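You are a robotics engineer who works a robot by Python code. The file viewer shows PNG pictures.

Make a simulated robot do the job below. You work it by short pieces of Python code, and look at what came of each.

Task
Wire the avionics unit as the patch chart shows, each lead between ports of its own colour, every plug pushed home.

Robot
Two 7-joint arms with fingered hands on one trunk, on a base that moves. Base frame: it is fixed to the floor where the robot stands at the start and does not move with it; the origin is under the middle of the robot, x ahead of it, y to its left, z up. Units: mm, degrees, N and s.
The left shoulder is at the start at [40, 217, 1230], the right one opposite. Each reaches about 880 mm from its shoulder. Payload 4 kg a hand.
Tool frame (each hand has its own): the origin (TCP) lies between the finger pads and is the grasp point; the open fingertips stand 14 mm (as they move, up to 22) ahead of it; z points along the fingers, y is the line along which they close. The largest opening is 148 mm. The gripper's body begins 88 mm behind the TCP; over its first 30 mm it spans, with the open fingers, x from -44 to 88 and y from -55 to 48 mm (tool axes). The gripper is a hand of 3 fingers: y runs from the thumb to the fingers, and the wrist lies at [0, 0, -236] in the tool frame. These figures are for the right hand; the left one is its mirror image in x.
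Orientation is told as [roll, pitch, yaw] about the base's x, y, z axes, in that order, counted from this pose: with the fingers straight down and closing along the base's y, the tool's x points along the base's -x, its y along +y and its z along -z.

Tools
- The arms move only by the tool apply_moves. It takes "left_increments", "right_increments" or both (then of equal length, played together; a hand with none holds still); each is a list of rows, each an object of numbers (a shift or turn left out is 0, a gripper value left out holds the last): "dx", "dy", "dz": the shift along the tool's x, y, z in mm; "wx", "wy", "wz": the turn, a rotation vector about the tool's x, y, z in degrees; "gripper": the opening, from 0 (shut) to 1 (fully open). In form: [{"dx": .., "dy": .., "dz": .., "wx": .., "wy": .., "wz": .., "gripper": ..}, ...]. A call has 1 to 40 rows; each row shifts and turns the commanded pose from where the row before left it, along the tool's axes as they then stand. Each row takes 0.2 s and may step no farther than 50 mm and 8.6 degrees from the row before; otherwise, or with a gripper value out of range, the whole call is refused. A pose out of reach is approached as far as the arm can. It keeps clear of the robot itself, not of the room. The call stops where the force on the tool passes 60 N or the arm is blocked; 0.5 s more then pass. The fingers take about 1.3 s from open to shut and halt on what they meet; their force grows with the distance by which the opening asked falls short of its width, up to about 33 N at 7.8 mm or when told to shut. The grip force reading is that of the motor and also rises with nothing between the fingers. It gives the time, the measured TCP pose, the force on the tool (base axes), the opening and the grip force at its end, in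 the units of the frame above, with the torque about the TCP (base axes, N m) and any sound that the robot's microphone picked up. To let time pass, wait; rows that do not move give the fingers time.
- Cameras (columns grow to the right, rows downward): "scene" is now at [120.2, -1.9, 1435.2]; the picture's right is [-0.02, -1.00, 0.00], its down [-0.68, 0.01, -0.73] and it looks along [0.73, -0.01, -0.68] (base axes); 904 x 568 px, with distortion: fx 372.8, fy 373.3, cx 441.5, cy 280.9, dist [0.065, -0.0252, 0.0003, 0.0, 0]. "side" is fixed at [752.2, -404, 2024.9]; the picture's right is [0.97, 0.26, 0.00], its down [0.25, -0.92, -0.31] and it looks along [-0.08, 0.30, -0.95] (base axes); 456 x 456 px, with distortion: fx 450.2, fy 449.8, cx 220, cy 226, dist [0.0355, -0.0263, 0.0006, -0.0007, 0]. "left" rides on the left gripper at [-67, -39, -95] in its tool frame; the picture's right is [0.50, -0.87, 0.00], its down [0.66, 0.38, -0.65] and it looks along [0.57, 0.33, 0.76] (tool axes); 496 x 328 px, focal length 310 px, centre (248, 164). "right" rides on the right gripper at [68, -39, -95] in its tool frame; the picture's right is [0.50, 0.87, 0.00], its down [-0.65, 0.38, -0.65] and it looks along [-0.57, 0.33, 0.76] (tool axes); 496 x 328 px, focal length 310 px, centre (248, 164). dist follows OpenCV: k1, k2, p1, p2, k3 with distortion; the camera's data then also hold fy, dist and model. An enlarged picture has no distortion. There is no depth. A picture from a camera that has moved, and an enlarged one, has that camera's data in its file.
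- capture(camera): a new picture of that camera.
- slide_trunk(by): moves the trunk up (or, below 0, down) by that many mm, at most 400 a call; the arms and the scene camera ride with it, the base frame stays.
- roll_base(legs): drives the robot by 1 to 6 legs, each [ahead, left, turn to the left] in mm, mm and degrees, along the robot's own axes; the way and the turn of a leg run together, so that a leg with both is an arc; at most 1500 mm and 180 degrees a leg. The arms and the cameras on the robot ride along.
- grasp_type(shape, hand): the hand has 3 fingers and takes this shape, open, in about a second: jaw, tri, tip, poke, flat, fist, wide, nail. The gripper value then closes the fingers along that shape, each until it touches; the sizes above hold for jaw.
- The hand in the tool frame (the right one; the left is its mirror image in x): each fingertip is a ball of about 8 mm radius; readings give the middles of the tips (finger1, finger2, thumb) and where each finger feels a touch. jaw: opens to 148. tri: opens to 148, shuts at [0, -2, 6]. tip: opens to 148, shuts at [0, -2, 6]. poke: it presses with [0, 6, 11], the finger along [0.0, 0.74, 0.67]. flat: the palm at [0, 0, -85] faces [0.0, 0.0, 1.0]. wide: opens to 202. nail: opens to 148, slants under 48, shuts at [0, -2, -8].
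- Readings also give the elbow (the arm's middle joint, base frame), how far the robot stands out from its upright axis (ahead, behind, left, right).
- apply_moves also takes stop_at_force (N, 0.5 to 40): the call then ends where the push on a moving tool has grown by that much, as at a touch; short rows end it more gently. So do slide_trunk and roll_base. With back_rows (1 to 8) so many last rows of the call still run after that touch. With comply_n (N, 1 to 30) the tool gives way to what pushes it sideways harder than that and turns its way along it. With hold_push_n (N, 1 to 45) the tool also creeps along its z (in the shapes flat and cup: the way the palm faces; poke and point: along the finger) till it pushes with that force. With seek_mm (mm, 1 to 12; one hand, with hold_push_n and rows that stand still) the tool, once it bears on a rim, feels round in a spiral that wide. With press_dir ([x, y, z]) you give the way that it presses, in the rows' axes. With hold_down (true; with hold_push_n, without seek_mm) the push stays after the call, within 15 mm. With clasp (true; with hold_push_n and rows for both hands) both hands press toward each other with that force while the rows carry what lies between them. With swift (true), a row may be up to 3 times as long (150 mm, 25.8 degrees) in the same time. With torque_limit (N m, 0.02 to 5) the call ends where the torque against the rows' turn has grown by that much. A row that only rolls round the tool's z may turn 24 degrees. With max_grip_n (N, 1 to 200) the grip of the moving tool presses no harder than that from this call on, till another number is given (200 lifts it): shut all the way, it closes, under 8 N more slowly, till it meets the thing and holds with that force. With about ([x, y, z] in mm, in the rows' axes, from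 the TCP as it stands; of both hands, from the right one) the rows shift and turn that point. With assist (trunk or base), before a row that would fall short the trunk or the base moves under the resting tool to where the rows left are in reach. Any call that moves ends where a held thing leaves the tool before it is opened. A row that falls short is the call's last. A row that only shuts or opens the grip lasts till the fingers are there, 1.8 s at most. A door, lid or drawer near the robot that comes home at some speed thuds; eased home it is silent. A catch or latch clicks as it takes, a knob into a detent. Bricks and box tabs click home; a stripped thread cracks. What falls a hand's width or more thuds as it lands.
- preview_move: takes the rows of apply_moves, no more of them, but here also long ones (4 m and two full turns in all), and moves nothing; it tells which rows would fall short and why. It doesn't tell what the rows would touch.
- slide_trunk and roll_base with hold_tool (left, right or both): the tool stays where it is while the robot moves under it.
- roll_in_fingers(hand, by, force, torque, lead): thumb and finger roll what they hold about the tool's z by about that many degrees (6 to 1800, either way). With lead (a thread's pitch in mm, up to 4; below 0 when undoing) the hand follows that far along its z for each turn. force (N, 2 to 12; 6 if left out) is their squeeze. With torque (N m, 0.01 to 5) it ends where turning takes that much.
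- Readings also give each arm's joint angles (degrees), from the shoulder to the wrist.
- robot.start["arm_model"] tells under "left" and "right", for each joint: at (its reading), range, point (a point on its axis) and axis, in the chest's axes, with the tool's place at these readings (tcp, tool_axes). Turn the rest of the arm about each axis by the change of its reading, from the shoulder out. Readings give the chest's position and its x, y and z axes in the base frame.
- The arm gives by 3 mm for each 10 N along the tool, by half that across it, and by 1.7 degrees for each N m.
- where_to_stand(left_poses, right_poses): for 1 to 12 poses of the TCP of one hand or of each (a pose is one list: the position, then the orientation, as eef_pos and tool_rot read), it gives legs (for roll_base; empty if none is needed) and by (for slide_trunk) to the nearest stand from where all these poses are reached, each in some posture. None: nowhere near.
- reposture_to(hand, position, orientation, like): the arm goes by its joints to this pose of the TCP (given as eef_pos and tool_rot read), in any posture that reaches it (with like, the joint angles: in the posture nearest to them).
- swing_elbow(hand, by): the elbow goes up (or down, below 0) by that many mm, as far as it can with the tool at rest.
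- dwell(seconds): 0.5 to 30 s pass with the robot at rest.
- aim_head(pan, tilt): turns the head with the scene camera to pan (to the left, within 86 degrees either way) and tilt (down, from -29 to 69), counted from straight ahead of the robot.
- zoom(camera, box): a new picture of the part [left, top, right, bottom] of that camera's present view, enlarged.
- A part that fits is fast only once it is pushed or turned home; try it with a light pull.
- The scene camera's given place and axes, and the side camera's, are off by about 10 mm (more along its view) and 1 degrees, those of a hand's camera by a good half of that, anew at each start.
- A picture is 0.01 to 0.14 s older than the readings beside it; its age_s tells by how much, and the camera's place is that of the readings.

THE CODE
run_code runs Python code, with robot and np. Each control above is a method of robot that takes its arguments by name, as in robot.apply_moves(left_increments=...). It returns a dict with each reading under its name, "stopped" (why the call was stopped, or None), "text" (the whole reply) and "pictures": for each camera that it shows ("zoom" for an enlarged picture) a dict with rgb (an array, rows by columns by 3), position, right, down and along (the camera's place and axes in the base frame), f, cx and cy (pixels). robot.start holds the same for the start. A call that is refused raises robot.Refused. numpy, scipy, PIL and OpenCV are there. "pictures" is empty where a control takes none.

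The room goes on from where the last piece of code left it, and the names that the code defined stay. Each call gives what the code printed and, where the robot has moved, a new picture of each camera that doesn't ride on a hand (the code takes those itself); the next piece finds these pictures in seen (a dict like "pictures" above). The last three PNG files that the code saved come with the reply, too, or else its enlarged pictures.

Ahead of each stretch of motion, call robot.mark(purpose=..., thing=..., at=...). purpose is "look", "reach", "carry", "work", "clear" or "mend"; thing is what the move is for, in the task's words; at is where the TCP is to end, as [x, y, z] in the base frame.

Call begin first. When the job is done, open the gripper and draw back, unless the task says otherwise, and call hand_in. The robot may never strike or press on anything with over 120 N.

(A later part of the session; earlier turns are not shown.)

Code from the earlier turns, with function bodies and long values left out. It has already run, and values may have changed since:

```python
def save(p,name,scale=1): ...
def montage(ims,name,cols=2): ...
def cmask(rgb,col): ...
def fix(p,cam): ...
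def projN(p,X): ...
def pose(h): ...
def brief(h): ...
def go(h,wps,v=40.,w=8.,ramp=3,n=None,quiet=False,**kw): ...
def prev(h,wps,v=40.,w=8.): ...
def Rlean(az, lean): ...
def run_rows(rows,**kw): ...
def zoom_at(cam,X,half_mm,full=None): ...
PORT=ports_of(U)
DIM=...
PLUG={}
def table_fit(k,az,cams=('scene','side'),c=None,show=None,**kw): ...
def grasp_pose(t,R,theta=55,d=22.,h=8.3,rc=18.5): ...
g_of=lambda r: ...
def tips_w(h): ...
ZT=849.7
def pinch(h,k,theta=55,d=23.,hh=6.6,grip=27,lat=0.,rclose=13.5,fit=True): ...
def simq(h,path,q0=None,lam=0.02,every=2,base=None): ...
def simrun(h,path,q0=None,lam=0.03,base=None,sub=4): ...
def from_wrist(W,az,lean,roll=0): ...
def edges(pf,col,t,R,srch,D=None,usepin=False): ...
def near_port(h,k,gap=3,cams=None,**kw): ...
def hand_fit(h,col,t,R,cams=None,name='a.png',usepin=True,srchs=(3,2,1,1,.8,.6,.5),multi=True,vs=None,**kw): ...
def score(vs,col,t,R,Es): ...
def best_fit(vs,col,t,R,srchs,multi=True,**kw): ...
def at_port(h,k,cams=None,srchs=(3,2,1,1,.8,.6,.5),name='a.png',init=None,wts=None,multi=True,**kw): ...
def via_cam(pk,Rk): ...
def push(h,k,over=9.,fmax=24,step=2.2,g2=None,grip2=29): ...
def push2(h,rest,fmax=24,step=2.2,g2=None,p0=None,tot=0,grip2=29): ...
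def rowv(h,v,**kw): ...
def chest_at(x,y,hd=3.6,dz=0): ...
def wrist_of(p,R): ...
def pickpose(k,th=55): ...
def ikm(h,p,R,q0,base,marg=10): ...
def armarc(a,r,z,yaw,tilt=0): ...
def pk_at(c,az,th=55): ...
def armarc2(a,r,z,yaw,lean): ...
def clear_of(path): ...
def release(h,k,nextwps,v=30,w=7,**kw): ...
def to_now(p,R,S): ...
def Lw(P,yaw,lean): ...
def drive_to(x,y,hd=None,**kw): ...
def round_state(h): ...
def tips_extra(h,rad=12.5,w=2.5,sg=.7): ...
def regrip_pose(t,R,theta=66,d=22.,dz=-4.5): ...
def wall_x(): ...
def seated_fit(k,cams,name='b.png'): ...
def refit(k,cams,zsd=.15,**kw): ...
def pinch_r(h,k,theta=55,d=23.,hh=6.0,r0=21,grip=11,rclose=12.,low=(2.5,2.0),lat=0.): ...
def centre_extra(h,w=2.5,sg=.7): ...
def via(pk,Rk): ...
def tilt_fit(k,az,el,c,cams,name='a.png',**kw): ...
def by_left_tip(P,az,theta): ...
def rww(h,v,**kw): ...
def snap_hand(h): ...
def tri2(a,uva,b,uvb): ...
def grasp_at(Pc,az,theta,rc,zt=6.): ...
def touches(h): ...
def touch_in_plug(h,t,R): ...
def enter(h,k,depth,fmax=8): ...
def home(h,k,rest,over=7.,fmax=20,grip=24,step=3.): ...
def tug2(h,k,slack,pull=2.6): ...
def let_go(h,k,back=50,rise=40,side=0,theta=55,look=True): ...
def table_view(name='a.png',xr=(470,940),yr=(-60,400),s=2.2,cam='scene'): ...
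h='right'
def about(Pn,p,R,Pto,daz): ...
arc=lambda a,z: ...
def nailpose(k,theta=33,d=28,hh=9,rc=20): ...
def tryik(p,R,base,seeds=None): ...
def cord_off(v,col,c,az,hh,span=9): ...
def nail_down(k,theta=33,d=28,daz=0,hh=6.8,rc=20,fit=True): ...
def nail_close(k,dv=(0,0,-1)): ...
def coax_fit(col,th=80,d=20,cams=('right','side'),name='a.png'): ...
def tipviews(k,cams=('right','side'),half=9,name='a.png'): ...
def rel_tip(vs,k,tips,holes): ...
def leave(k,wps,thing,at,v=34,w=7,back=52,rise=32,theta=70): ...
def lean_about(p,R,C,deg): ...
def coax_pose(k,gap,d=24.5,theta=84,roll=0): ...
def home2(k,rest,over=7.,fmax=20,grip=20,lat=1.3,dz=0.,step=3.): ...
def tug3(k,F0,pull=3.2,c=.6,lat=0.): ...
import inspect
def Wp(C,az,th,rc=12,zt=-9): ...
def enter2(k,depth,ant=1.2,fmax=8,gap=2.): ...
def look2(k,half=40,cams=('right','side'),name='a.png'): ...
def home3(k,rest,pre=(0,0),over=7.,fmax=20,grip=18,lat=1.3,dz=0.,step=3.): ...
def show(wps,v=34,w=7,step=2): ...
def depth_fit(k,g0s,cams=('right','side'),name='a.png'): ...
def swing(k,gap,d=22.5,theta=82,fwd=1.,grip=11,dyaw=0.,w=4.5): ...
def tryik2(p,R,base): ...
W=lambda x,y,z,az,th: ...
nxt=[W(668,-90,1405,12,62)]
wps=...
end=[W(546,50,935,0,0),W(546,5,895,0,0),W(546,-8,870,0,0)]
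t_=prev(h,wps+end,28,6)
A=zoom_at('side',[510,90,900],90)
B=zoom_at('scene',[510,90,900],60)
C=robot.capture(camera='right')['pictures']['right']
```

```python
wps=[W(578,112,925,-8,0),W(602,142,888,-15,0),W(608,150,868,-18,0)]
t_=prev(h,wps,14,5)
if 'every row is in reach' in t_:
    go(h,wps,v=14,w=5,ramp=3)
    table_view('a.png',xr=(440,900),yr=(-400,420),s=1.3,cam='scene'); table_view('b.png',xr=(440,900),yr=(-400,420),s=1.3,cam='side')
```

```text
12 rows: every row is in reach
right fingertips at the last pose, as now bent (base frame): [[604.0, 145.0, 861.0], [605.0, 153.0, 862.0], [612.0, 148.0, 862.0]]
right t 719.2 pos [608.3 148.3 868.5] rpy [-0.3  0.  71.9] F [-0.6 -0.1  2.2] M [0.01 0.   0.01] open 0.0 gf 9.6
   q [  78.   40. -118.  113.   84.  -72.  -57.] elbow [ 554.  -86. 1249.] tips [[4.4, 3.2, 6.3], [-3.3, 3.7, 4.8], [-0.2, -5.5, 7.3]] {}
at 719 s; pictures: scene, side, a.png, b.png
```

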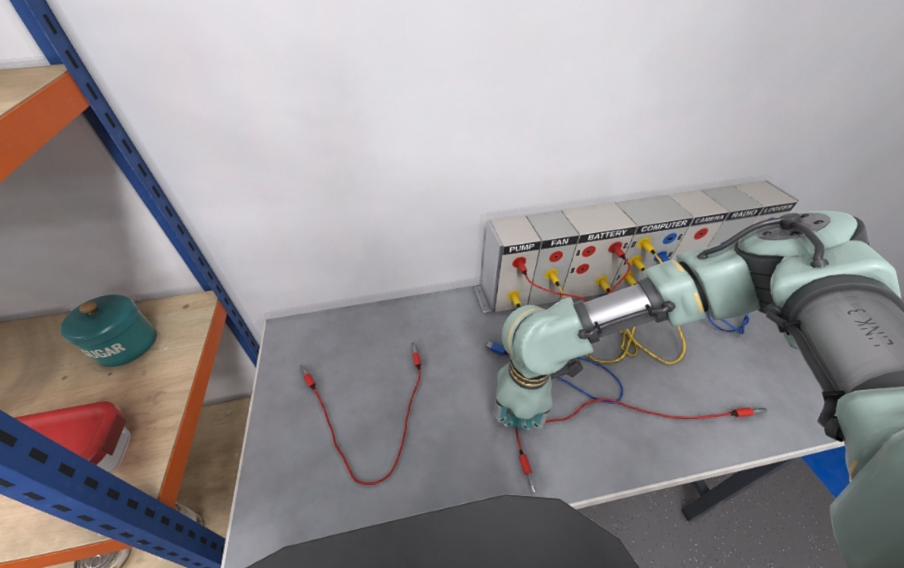

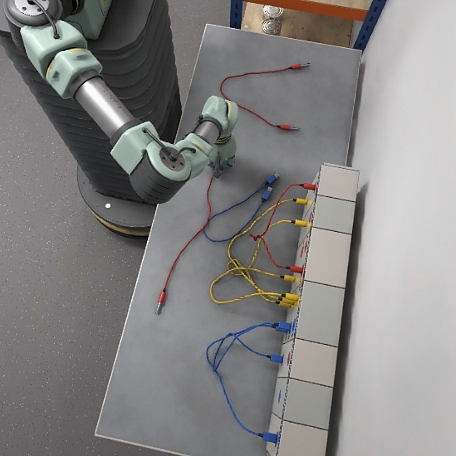

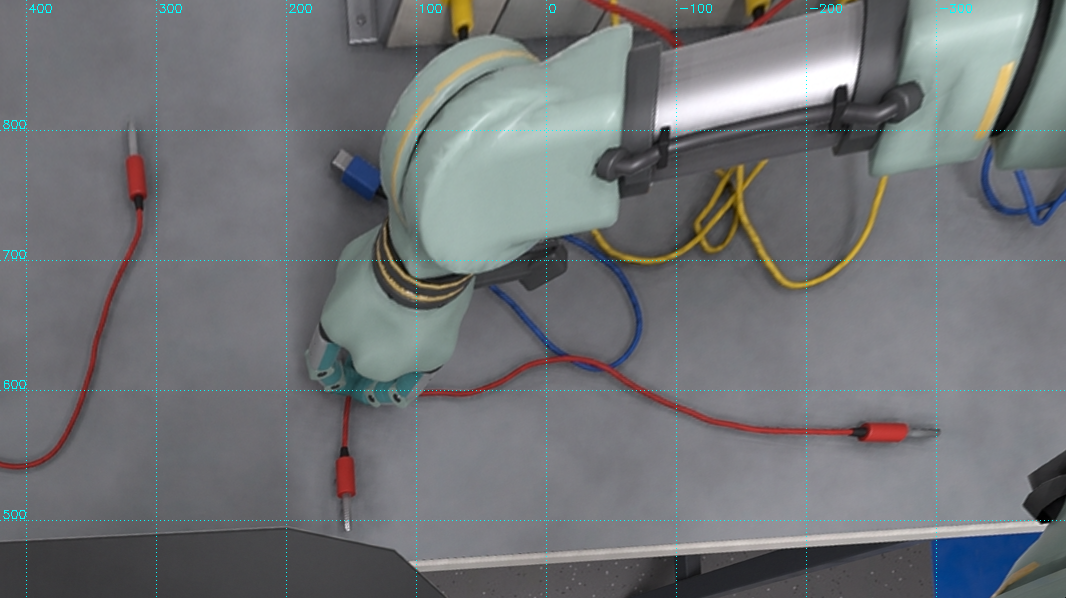

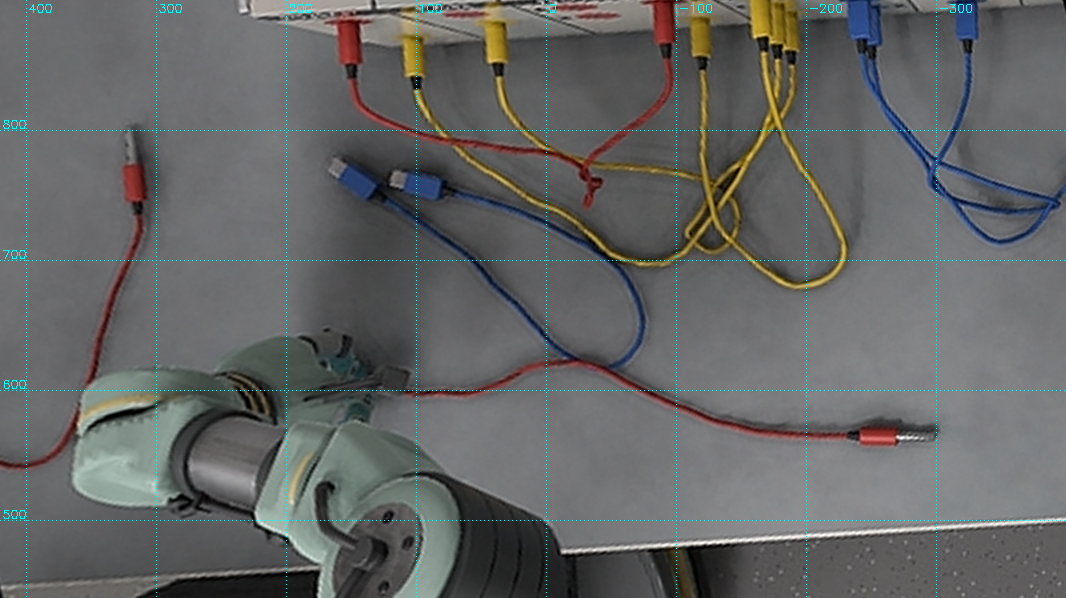

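```python
p,R=pose(h)
robot.mark(purpose='clear',thing='other red lead',at=[640,190,975])
run_rows({h:[dict(dx=0.,gripper=g_of(19))]})
go(h,[(p+[2,2,22],R,g_of(19)),(np.array([645,200,975.]),Rlean(15,22),g_of(24))],v=24,w=7,ramp=3)
robot.mark(purpose='reach',thing='blue plug for COMPUTER G',at=[757,132,885])
drive_to(213,160)
brief(h)
table_view('a.png',xr=(440,900),yr=(-400,420),s=1.3,cam='scene'); table_view('b.png',xr=(440,900),yr=(-400,420),s=1.3,cam='side')
```

```text
right t 723.3 pos [645.9 201.4 975. ] rpy [-21.7  -0.1 104.9] F [-1.4  0.3 -0.1] M [-0.03  0.    0.03] open 31.3 gf 0.0
   q [  87.   40. -116.  130.   69.  -82.  -66.] elbow [ 564.  -84. 1298.] tips [[20.2, 12.0, 4.9], [-20.5, 11.9, 6.3], [0.4, -23.9, 6.0]] {}
base [210.9, 162.3, 2.9] None []
right t 725.3 pos [650.1  28.4 973.9] rpy [-21.7  -0.1 104.9] F [-0.5 -0.6  0.6] M [0.03 0.   0.02] open 31.3 gf 0.0
   q [  87.   40. -116.  130.   69.  -82.  -66.] elbow [ 571. -257. 1299.] tips [[20.2, 12.0, 4.9], [-20.5, 11.9, 6.3], [0.4, -23.9, 6.0]] {}
at 725 s; pictures: scene, side, a.png, b.png
```

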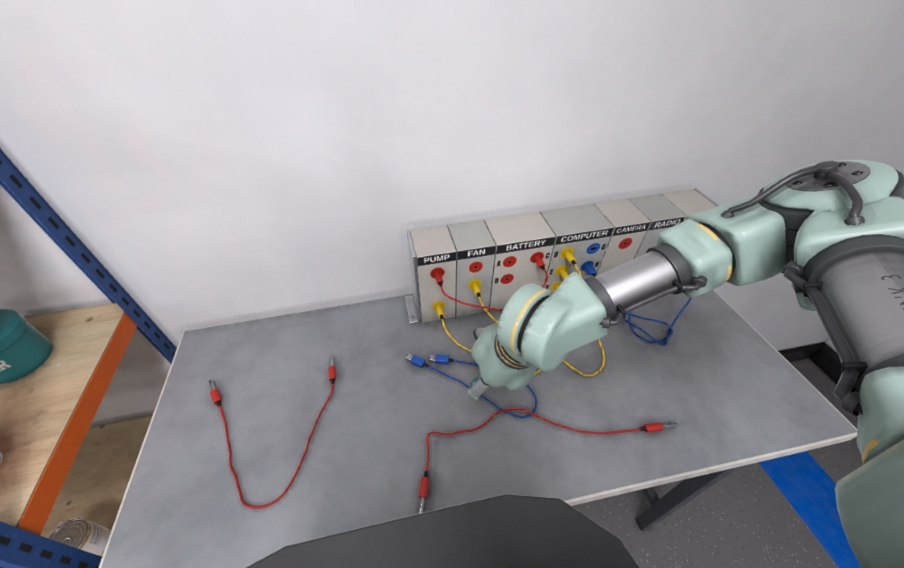

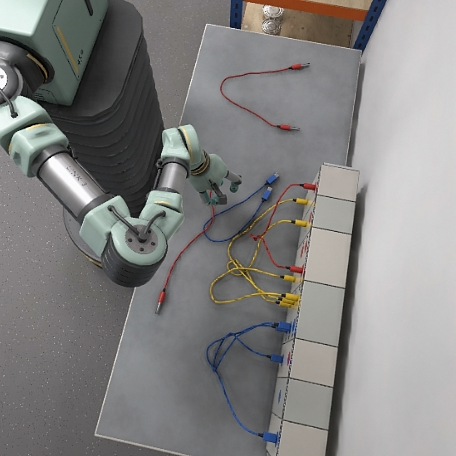

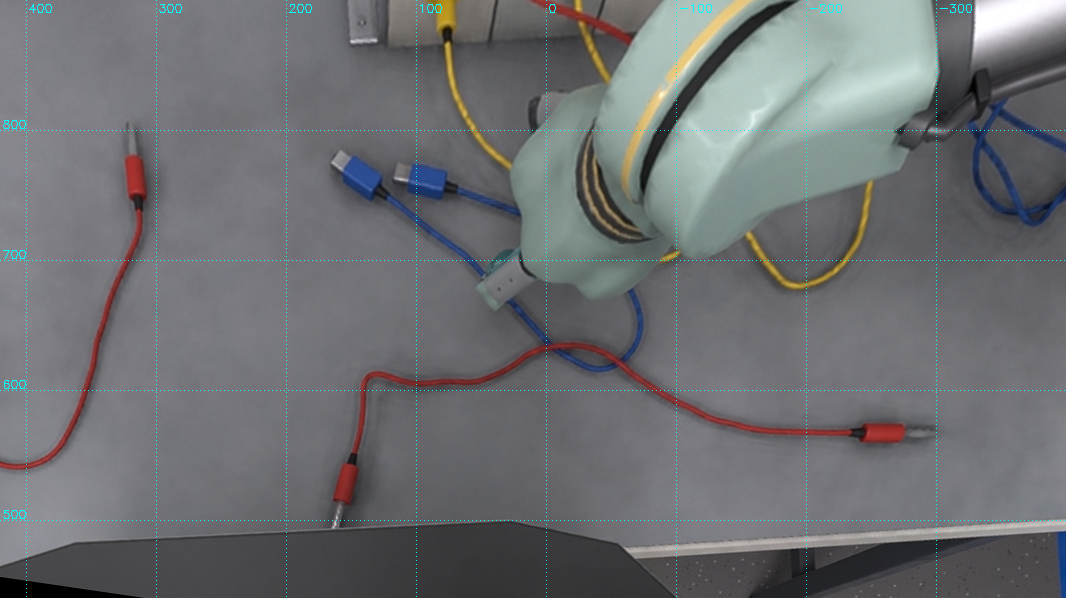

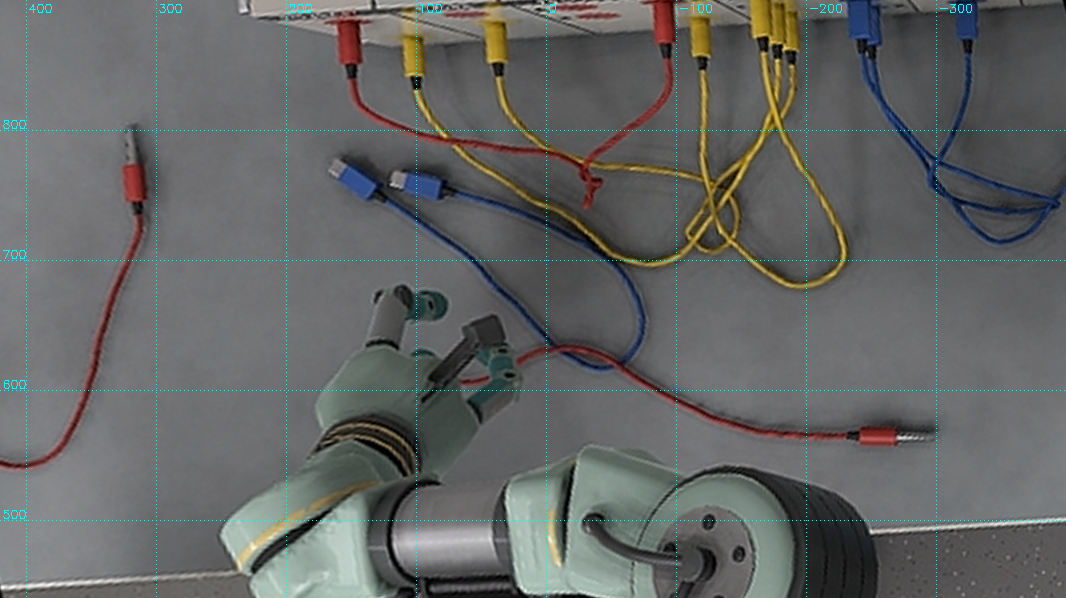

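```python
ims=table_fit('B1a',53,('side','scene'),c=[764,144,ZT+5],usepin=True)+table_fit('B1b',80,('side','scene'),c=[761,92,ZT+5],usepin=True)
montage(ims,'a.png',2)
montage([zoom_at('scene',PORT['G'],25)['rgb'],zoom_at('scene',[775,135,ZT+5],30)['rgb']],'b.png',1)
sd=fix(robot.capture(camera='side')['pictures']['side'],'side'); sc=fix(zoom_at('scene',[800,40,950],70),'scene')
msk=cmask(np.asarray(sc['rgb']),'r')
for P in ([815,140],[800,105],[790,70],[785,40],[783,10]):
    X0=np.array([P[0],P[1],ZT+5]); c=sd['position']; ss=np.linspace(0,.14,281); X=X0+ss[:,None]*(c-X0); uv=projN(sc,X).round().astype(int)
    ok=(uv[:,0]>=0)&(uv[:,1]>=0)&(uv[:,0]<msk.shape[1])&(uv[:,1]<msk.shape[0]); hit=np.zeros(len(X),bool); hit[ok]=msk[uv[ok,1],uv[ok,0]]
    print(P,[X[i].round().tolist() for i in np.where(np.diff(hit.astype(int))==1)[0]+3])
print(DIM['b'])
```

```text
fit t [768.95 152.64 857.42] az/el/roll [54.64 -0.   -0.  ] n [(115, 44, 25), (159, 33, 44)] rms 0.24 sd [0.06 0.05 0.1  0.01 0.01 0.19] {}
fit t [761.74 105.1  857.58] az/el/roll [75.7 -0.   0. ] n [(115, 19, 20), (160, 64, 36)] rms 0.37 sd [0.05 0.06 0.11 0.01 0.01 0.2 ] {}
[815, 140] [[808.0, 74.0, 996.0]]
[800, 105] [[795.0, 48.0, 986.0]]
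[790, 70] [[786.0, 20.0, 979.0]]
[785, 40] [[782.0, -5.0, 974.0]]
[783, 10] [[780.0, -28.0, 963.0]]
{'L': 28.0, 'W': 16.0, 'H': 14.0, 'r': 2.0, 'PL': 12.6, 'PW': 12.8, 'PH': 7.0, 'R1': 3.85, 'R2': 2.7, 'RL': 10.0, 'C': 1.8, 'CK': 0.7, 'PR': 0.4}
at 725 s; pictures: a.png, b.png
```

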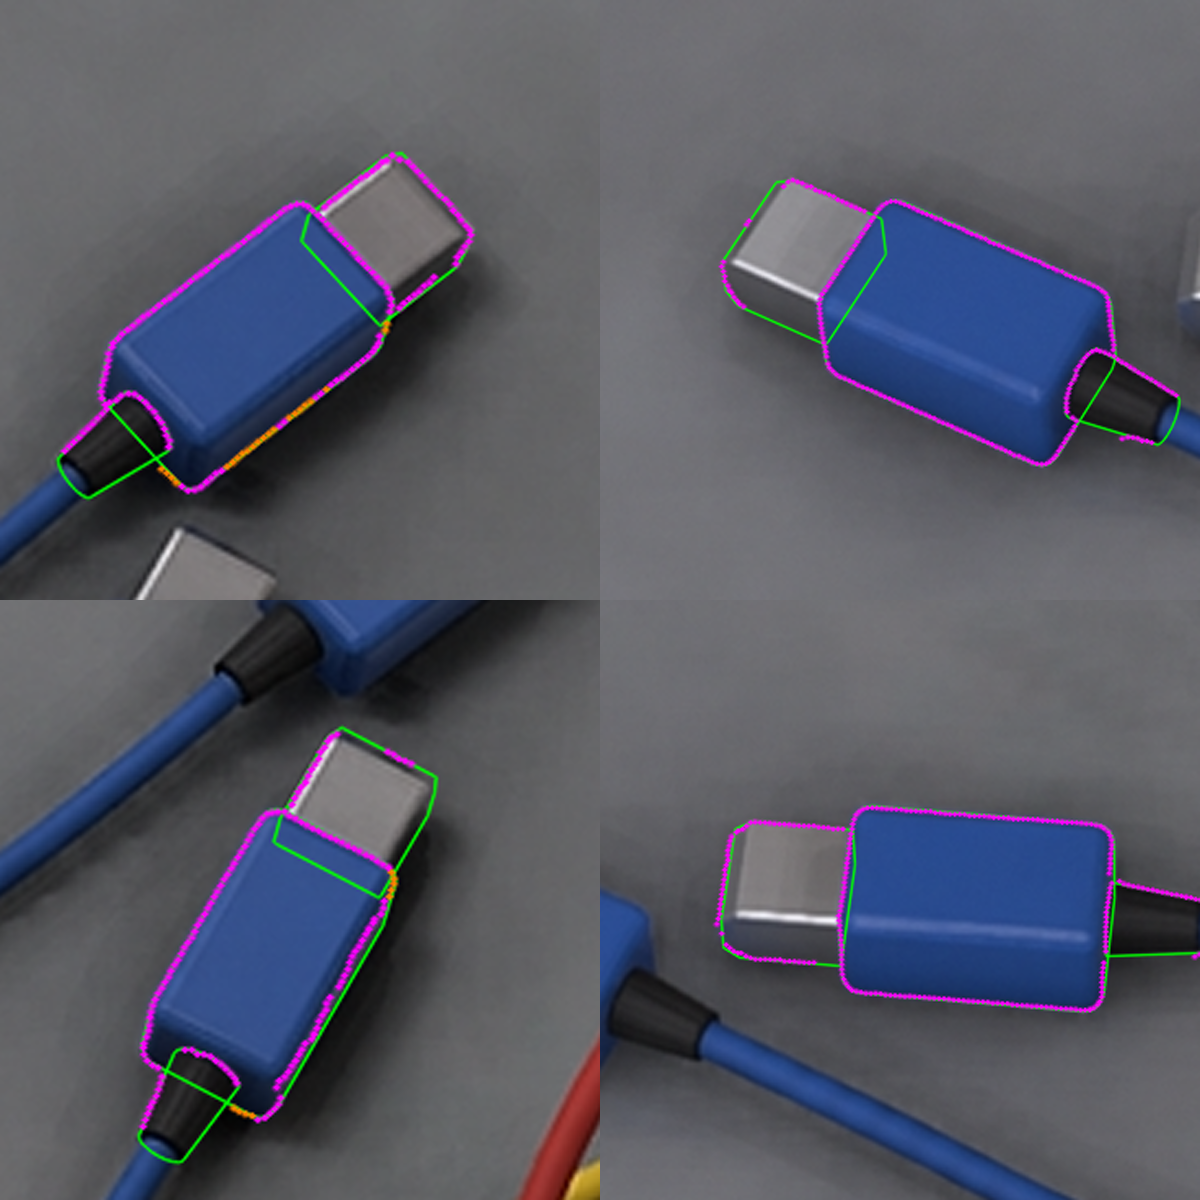

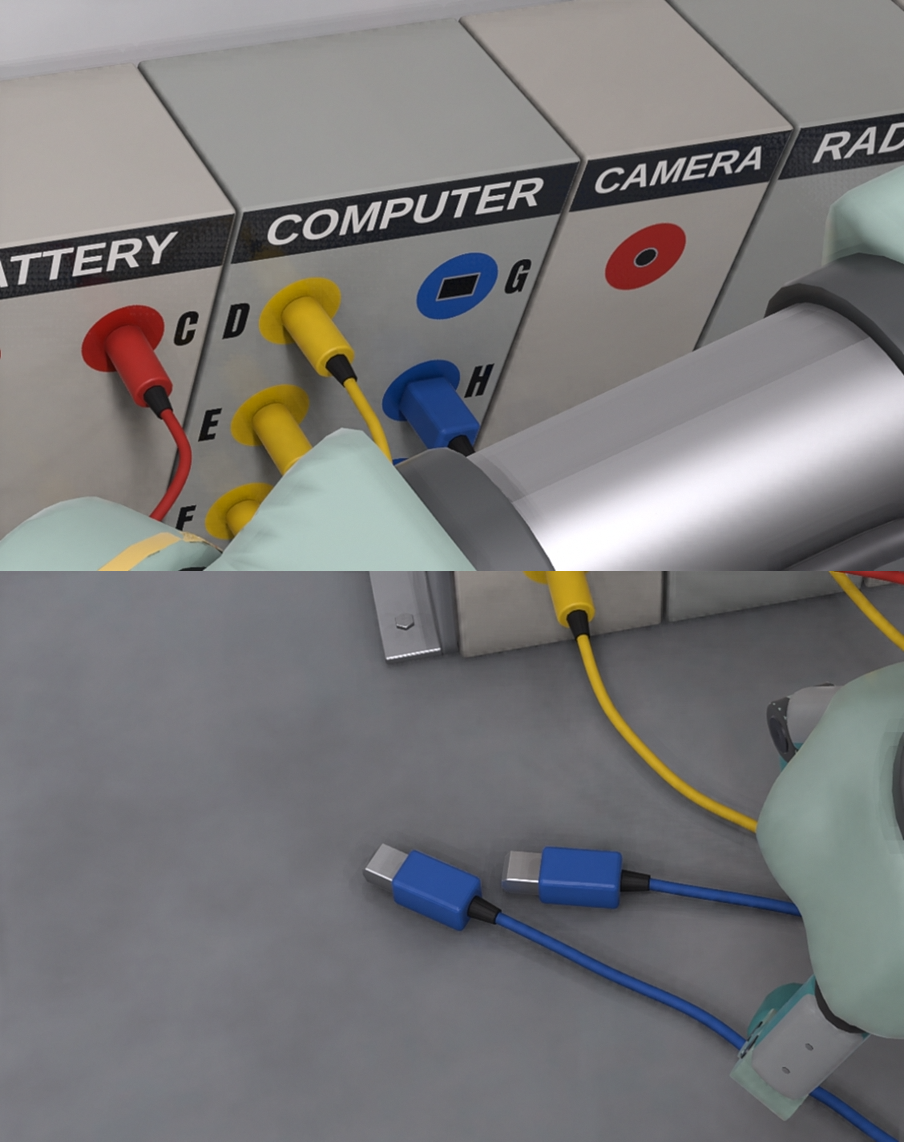

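```python
k='B1a'; t,R=PLUG[k]; u=R[:,0]
hp,hR=grasp_pose(t,R,theta=55,d=12,h=24,rc=24); gp,gR=grasp_pose(t,R,theta=55,d=23,h=6.6,rc=24)
print(hp.round(1),gp.round(1),'camera',(hp+hR@[68,-39,-95]).round(),(gp+gR@[68,-39,-95]).round())
wps=[(hp+[-65,-10,25],Rlean(45,48),g_of(24)),(hp+[-25,0,2],hR,None),(hp,hR,None)]
lift=[(gp,gR,None),(gp+[-55,-5,28],Rlean(48,55),None),W(700,100,1050,25,55),W(715,70,1385,5,55),W(712,-150,1405,0,55),W(705,-430,1400,-8,55),W(705,-440,1345,-8,55),W(705,-340,1255,-4,55),W(735,-275,1130,2,55),W(830,-258,1015,3.7,55)]
prev(h,wps+lift,40,8); show(wps+lift,40,8,4)
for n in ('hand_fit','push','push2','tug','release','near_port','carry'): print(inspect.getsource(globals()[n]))
```

```text
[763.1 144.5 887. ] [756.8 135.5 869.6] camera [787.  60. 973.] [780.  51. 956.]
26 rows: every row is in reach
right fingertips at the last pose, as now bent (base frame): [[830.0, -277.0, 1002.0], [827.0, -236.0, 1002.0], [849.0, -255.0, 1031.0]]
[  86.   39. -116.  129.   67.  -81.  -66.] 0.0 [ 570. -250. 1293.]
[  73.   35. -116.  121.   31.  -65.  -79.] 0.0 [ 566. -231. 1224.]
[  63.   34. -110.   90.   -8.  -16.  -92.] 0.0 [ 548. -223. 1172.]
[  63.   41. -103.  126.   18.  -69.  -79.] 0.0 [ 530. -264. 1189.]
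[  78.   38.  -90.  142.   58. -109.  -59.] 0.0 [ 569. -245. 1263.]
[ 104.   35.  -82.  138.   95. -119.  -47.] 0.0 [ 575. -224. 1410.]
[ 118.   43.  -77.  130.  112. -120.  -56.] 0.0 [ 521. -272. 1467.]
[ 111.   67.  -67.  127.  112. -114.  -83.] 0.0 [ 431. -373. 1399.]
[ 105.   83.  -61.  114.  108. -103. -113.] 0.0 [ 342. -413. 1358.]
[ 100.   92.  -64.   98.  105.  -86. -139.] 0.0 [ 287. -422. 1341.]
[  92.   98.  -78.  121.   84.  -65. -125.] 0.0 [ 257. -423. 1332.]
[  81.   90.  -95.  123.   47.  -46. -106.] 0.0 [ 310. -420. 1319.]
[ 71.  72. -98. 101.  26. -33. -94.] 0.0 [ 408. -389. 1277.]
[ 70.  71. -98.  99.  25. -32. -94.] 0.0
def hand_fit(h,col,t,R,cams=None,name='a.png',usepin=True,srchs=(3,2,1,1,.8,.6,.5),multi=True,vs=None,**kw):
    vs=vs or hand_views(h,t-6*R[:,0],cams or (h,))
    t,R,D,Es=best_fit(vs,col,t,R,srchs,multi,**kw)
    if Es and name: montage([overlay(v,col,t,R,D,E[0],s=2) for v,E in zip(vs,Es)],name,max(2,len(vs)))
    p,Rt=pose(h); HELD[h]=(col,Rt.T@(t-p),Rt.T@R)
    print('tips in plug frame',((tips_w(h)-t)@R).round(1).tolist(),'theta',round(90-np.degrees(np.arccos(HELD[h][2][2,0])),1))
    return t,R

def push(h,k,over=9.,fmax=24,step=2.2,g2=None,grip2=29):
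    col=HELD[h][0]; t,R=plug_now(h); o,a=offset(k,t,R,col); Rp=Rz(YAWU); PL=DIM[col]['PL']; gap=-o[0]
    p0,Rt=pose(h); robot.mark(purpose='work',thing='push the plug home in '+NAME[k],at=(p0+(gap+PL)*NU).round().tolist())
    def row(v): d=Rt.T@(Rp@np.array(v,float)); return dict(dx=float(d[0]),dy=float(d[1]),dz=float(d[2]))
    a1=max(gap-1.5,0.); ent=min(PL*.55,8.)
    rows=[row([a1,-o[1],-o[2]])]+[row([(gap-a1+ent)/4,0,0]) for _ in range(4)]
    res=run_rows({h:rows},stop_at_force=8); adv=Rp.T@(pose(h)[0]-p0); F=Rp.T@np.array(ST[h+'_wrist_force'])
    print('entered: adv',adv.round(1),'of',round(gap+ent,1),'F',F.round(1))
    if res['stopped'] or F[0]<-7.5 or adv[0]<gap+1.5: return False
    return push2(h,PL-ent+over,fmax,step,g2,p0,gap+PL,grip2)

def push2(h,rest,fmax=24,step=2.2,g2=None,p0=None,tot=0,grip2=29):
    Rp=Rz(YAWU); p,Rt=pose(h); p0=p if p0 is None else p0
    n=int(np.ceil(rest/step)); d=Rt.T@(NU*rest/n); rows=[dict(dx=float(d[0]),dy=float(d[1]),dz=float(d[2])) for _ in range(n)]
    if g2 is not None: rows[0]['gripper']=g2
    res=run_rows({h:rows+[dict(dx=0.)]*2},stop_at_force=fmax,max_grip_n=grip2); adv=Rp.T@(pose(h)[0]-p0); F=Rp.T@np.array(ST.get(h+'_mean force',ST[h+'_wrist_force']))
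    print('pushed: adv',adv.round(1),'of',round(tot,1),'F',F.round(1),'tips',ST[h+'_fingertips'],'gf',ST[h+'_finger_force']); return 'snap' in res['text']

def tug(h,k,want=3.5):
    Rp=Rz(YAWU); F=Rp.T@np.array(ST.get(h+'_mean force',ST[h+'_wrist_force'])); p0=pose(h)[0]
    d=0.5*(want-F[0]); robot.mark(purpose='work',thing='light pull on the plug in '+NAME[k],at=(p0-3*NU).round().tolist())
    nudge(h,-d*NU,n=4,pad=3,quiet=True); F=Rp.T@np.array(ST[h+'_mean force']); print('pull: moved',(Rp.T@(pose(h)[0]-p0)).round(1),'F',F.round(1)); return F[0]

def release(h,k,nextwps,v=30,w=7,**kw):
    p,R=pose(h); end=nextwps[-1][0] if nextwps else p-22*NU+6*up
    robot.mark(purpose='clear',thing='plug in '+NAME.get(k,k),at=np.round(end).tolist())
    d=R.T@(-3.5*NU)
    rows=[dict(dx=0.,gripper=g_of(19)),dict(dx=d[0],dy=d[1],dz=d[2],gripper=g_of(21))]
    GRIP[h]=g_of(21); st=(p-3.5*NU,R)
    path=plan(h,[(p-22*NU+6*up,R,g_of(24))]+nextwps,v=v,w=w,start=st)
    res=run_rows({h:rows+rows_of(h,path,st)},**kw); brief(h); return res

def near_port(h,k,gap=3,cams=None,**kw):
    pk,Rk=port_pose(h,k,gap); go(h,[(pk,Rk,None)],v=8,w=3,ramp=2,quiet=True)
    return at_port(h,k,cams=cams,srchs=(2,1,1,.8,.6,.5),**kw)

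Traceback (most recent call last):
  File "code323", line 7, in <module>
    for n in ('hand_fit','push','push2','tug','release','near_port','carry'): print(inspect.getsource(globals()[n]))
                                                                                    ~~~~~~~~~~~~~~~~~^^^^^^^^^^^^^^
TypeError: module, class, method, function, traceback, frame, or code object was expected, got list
at 725 s; pictures: scene, side
```

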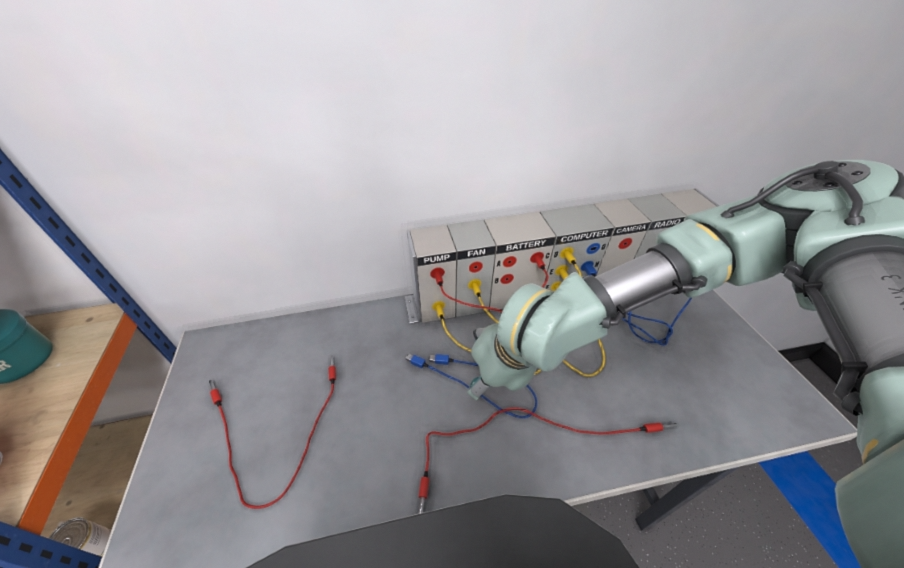

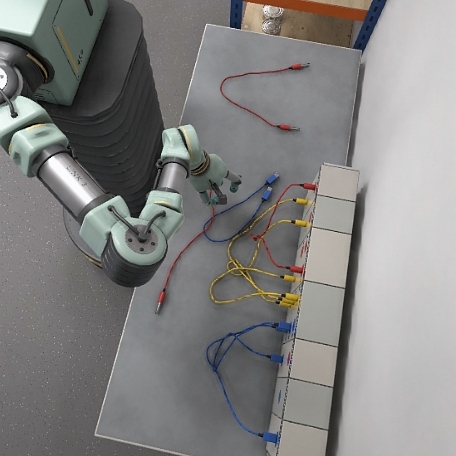

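```python
hp,hR=grasp_pose(t,R,theta=55,d=14,h=24,rc=24)
wps=[(hp+[-65,-10,25],Rlean(45,48),g_of(24)),(hp+[-25,-2,3],hR,None),(hp,hR,None)]
go(h,wps,v=20,w=6,ramp=3)
montage(refit('B1a',(h,),usepin=True,zsd=.05),'a.png',1)
save(robot.capture(camera='right')['pictures']['right'],'b.png',2); save(zoom_at('side',[770,90,920],110),'c.png',2)
```

```text
right t 728.5 pos [763.2 144.3 888. ] rpy [-54.8   0.1 144.6] F [-0.4  0.9 -0.2] M [ 0.03 -0.02  0.  ] open 31.3 gf 0.1
   q [  65.   34. -112.   93.   -6.  -18.  -90.] elbow [ 557. -223. 1186.] tips [[20.2, 12.0, 4.9], [-20.5, 11.9, 6.3], [0.4, -23.9, 6.0]] {}
fit t [769.27 152.23 856.71] az/el/roll [54.47 -0.   -0.  ] n [(109, 47, 42)] rms 0.43 sd [0.04 0.04 0.05 0.01 0.01 0.14] {}
at 729 s; pictures: scene, side, a.png, b.png, c.png
```

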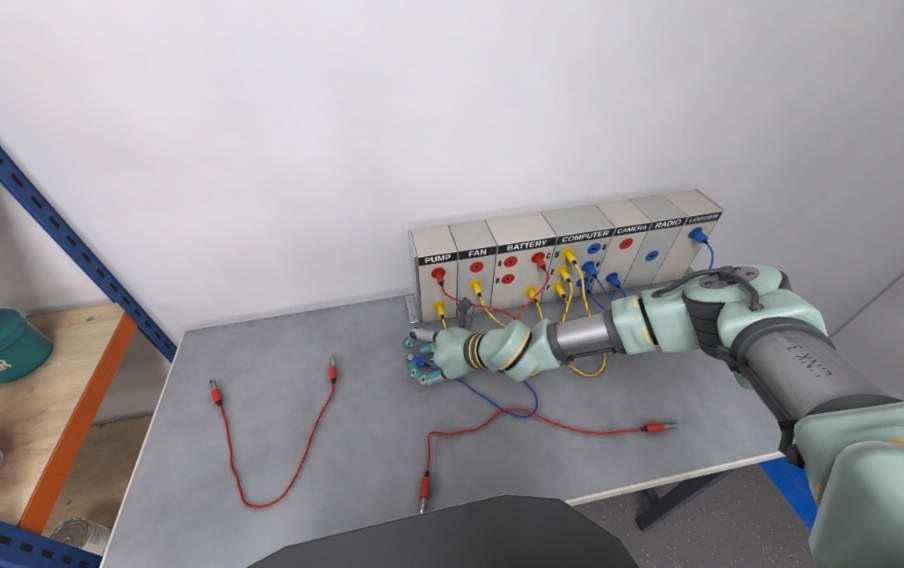

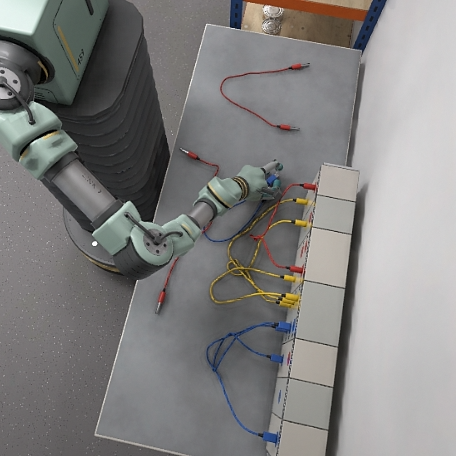

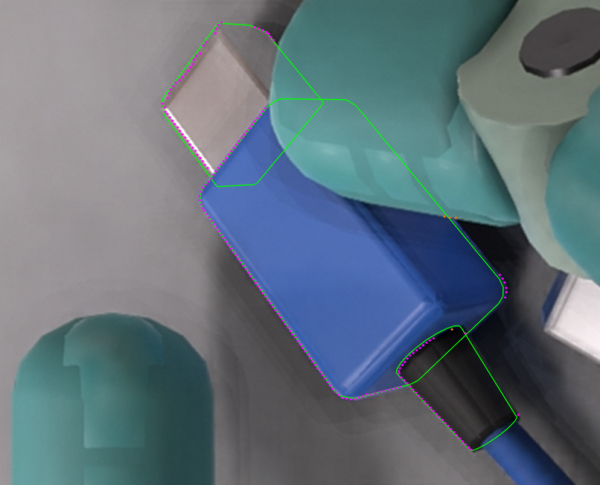

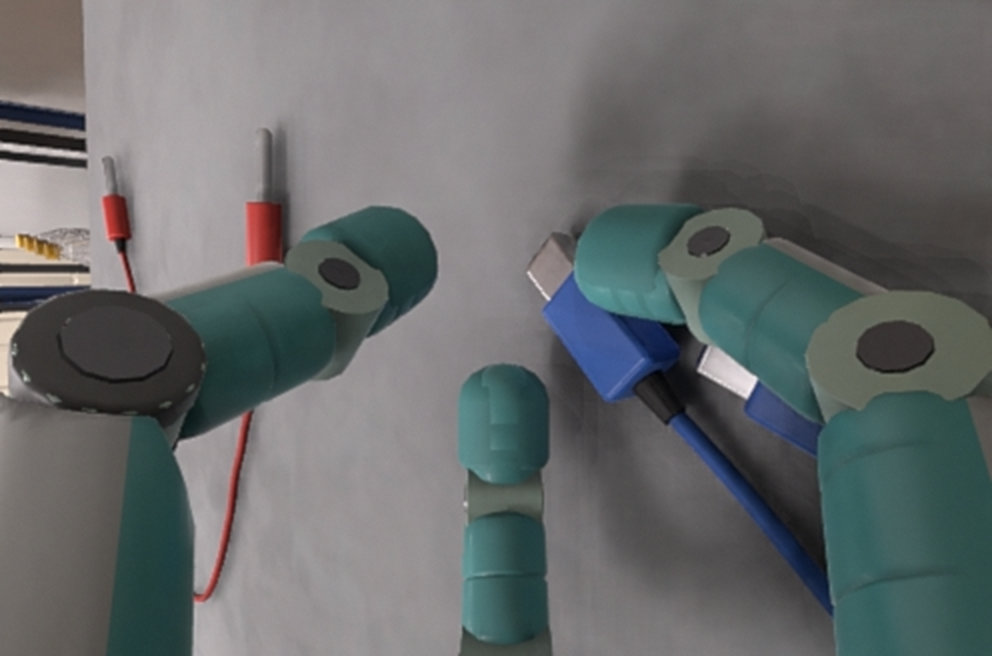

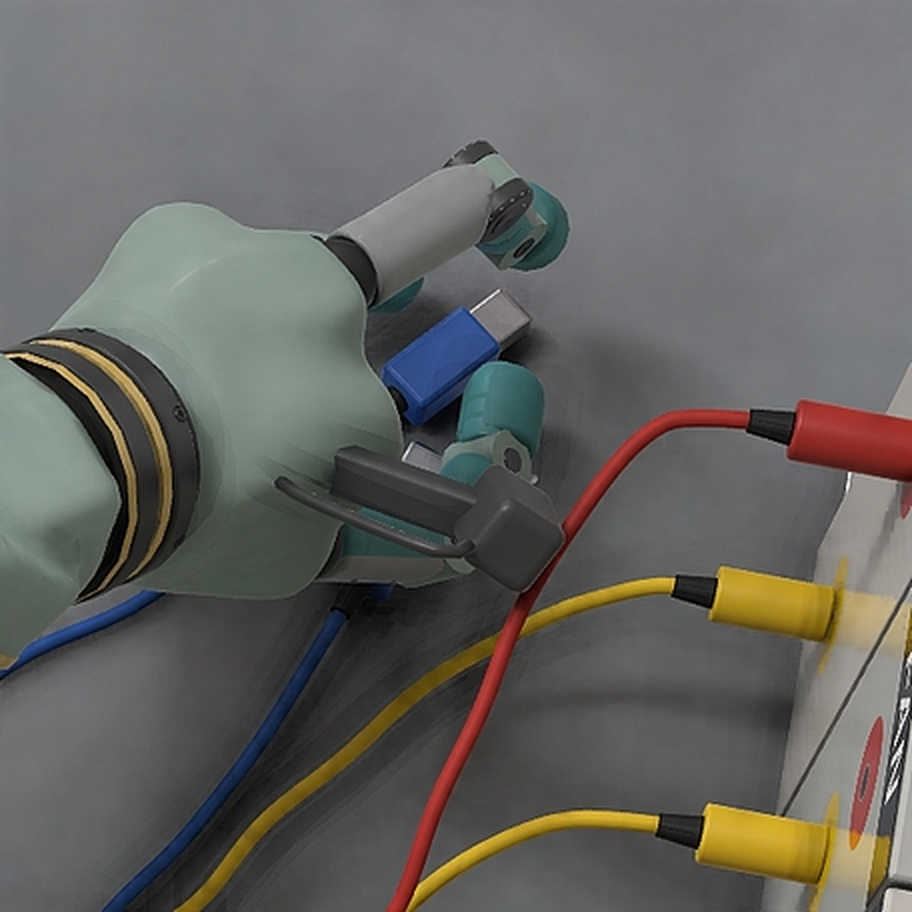

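```python
t,R=PLUG['B1a']; G=lambda d,hh,lat=0:(grasp_pose(t,R,theta=55,d=d,h=hh,rc=24)[0]+lat*R[:,1],grasp_pose(t,R,theta=55)[1],None)
go(h,[G(11,15,-1.5),G(11.5,10.5,-2),G(17,9.8,-1.5),G(23,9,0)],v=6,w=3,ramp=2); touches(h)
print(((tips_w(h)-t)@R).round(1).tolist())
save(robot.capture(camera='right')['pictures']['right'],'b.png',2); save(zoom_at('side',[765,115,870],70),'c.png',2)
```

```text
right t 730.4 pos [756.6 134.9 873.1] rpy [-55.1   0.  144.5] F [-0.3 -1.2  0.9] M [0.01 0.01 0.  ] open 31.5 gf 0.1
   q [  62.   35. -109.   91.  -10.  -16.  -91.] elbow [ 547. -232. 1168.] tips [[20.2, 12.0, 4.9], [-20.5, 11.9, 6.3], [0.4, -23.9, 6.0]] {'right_touch': [[22.9, 19.1, 11.0], None, None]}
  tip [20.2, 12.0, 4.9] h 10.8 touch offset ([2.7, 7.1, 6.1], 'h', np.float64(1.4))
  tip [-20.5, 11.9, 6.3] h 10.0 touch offset None
  tip [0.4, -23.9, 6.0] h 39.6 touch offset None
[[-24.3, -20.0, 3.7], [-23.1, 20.7, 3.0], [-2.9, -0.2, 32.6]]
at 731 s; pictures: scene, side, b.png, c.png
```

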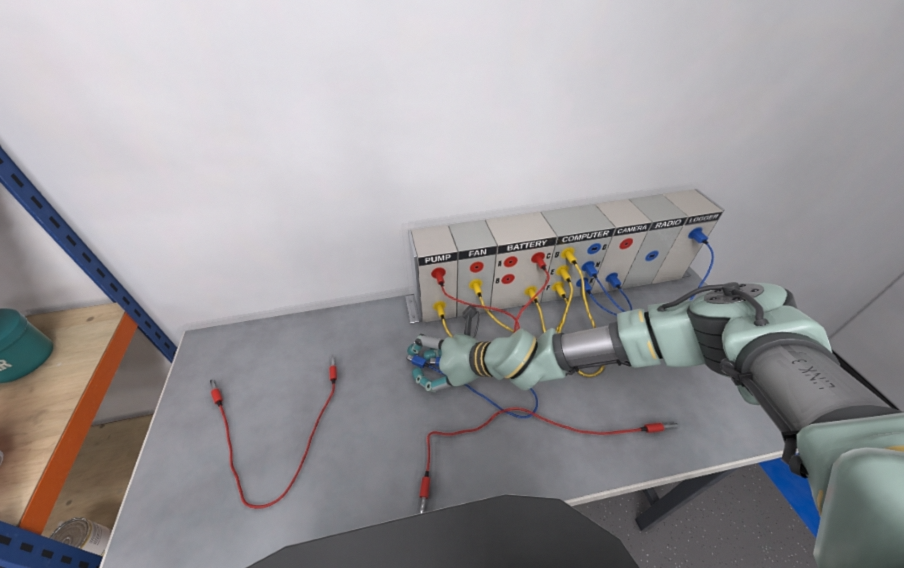

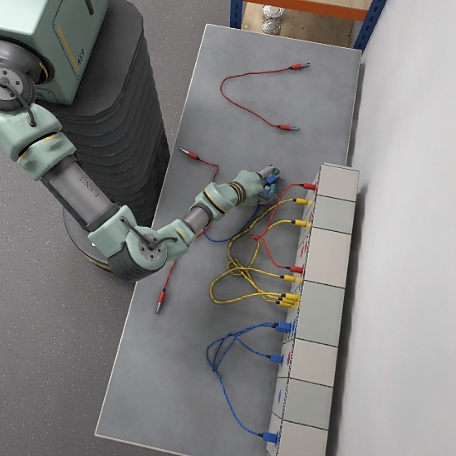

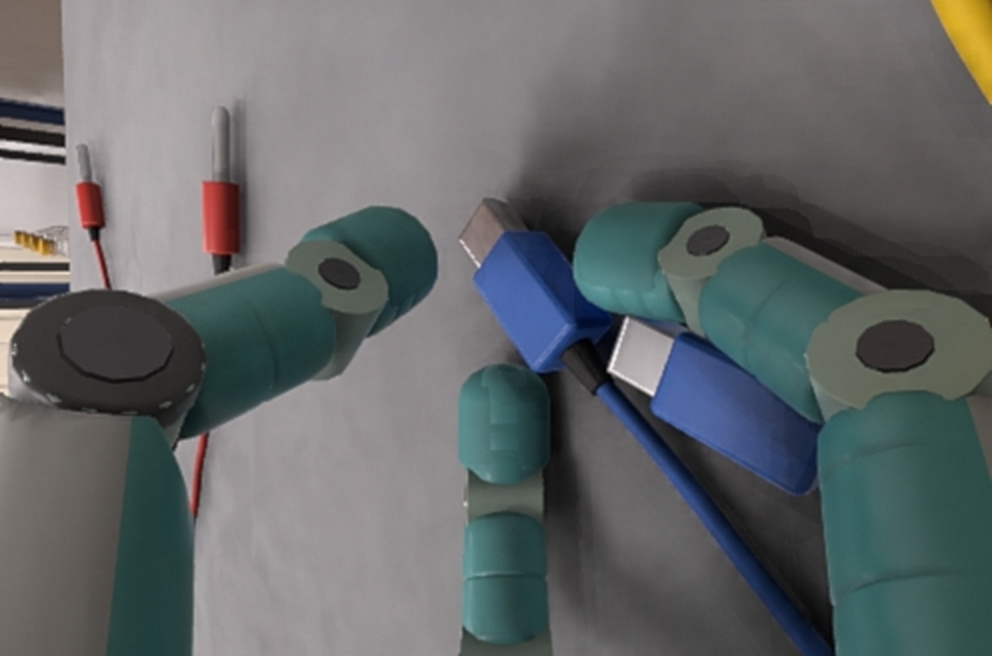

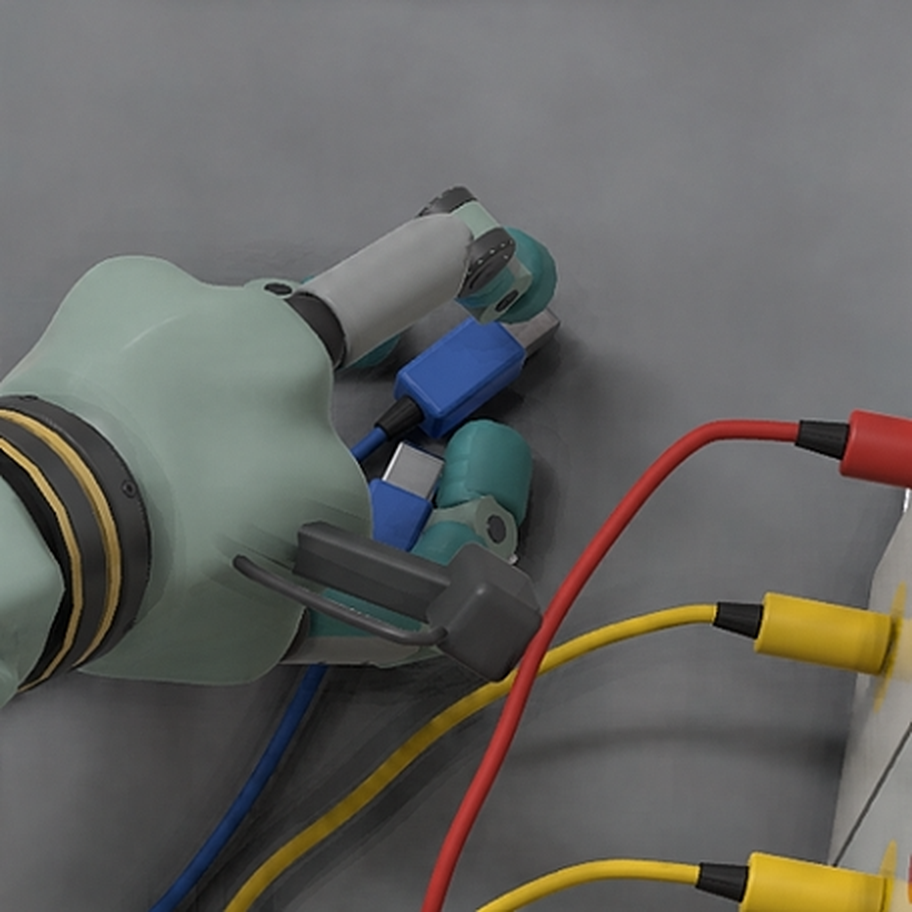

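```python
t,R=pinch(h,'B1a',theta=55,d=22.5,rclose=13.5,grip=27); touches(h); touch_in_plug(h,t,R)
save(robot.capture(camera='right')['pictures']['right'],'b.png',2)
```

```text
before closing: tips [[-21.8, -19.4, 2.1], [-21.7, 20.5, 2.0], [-1.4, 0.3, 28.9]] F [-0.8, -1.9, 5.1] [[23.9, 17.0, 10.1], [-23.0, 17.4, 10.6], None]
err [ 0.2 -0.8  0. ]
right t 733.1 pos [757.7 138.1 866.7] rpy [-55.1  -0.1 144.5] F [-0.7  1.5  0.6] M [-0.04  0.01  0.03] open 15.3 gf 19.5
   q [  61.   35. -108.   90.  -11.  -16.  -91.] elbow [ 541. -228. 1163.] tips [[12.4, 2.5, 5.4], [-14.1, 3.4, 4.6], [0.5, -6.0, 0.7]] {'right_touch': [[6.4, 2.8, 4.2], [-9.4, 3.7, 4.2], [0.3, -1.7, 4.0]]}
fit t [765.92 153.66 859.79] az/el/roll [56.7 -1.2 -1.9] n [(64, 58, 24)] scores [47, 96, 95, 50, 96]
tips in plug frame [[-15.0, -14.2, 1.0], [-15.2, 12.3, 1.6], [-13.8, -2.7, 11.1]] theta 56.2
  tip [12.4, 2.5, 5.4] h 11.8 touch offset ([-6.0, 0.3, -1.2], 'h', np.float64(12.3))
  tip [-14.1, 3.4, 4.6] h 11.6 touch offset ([4.7, 0.3, -0.4], 'h', np.float64(11.6))
  tip [0.5, -6.0, 0.7] h 21.5 touch offset ([-0.2, 4.3, 3.3], 'h', np.float64(16.1))
touch in plug frame [[-16.0, -8.2, 1.6], [-15.9, 7.6, 1.4], [-13.4, -2.3, 5.7]]
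at 733 s; pictures: scene, side, a.png, b.png
```

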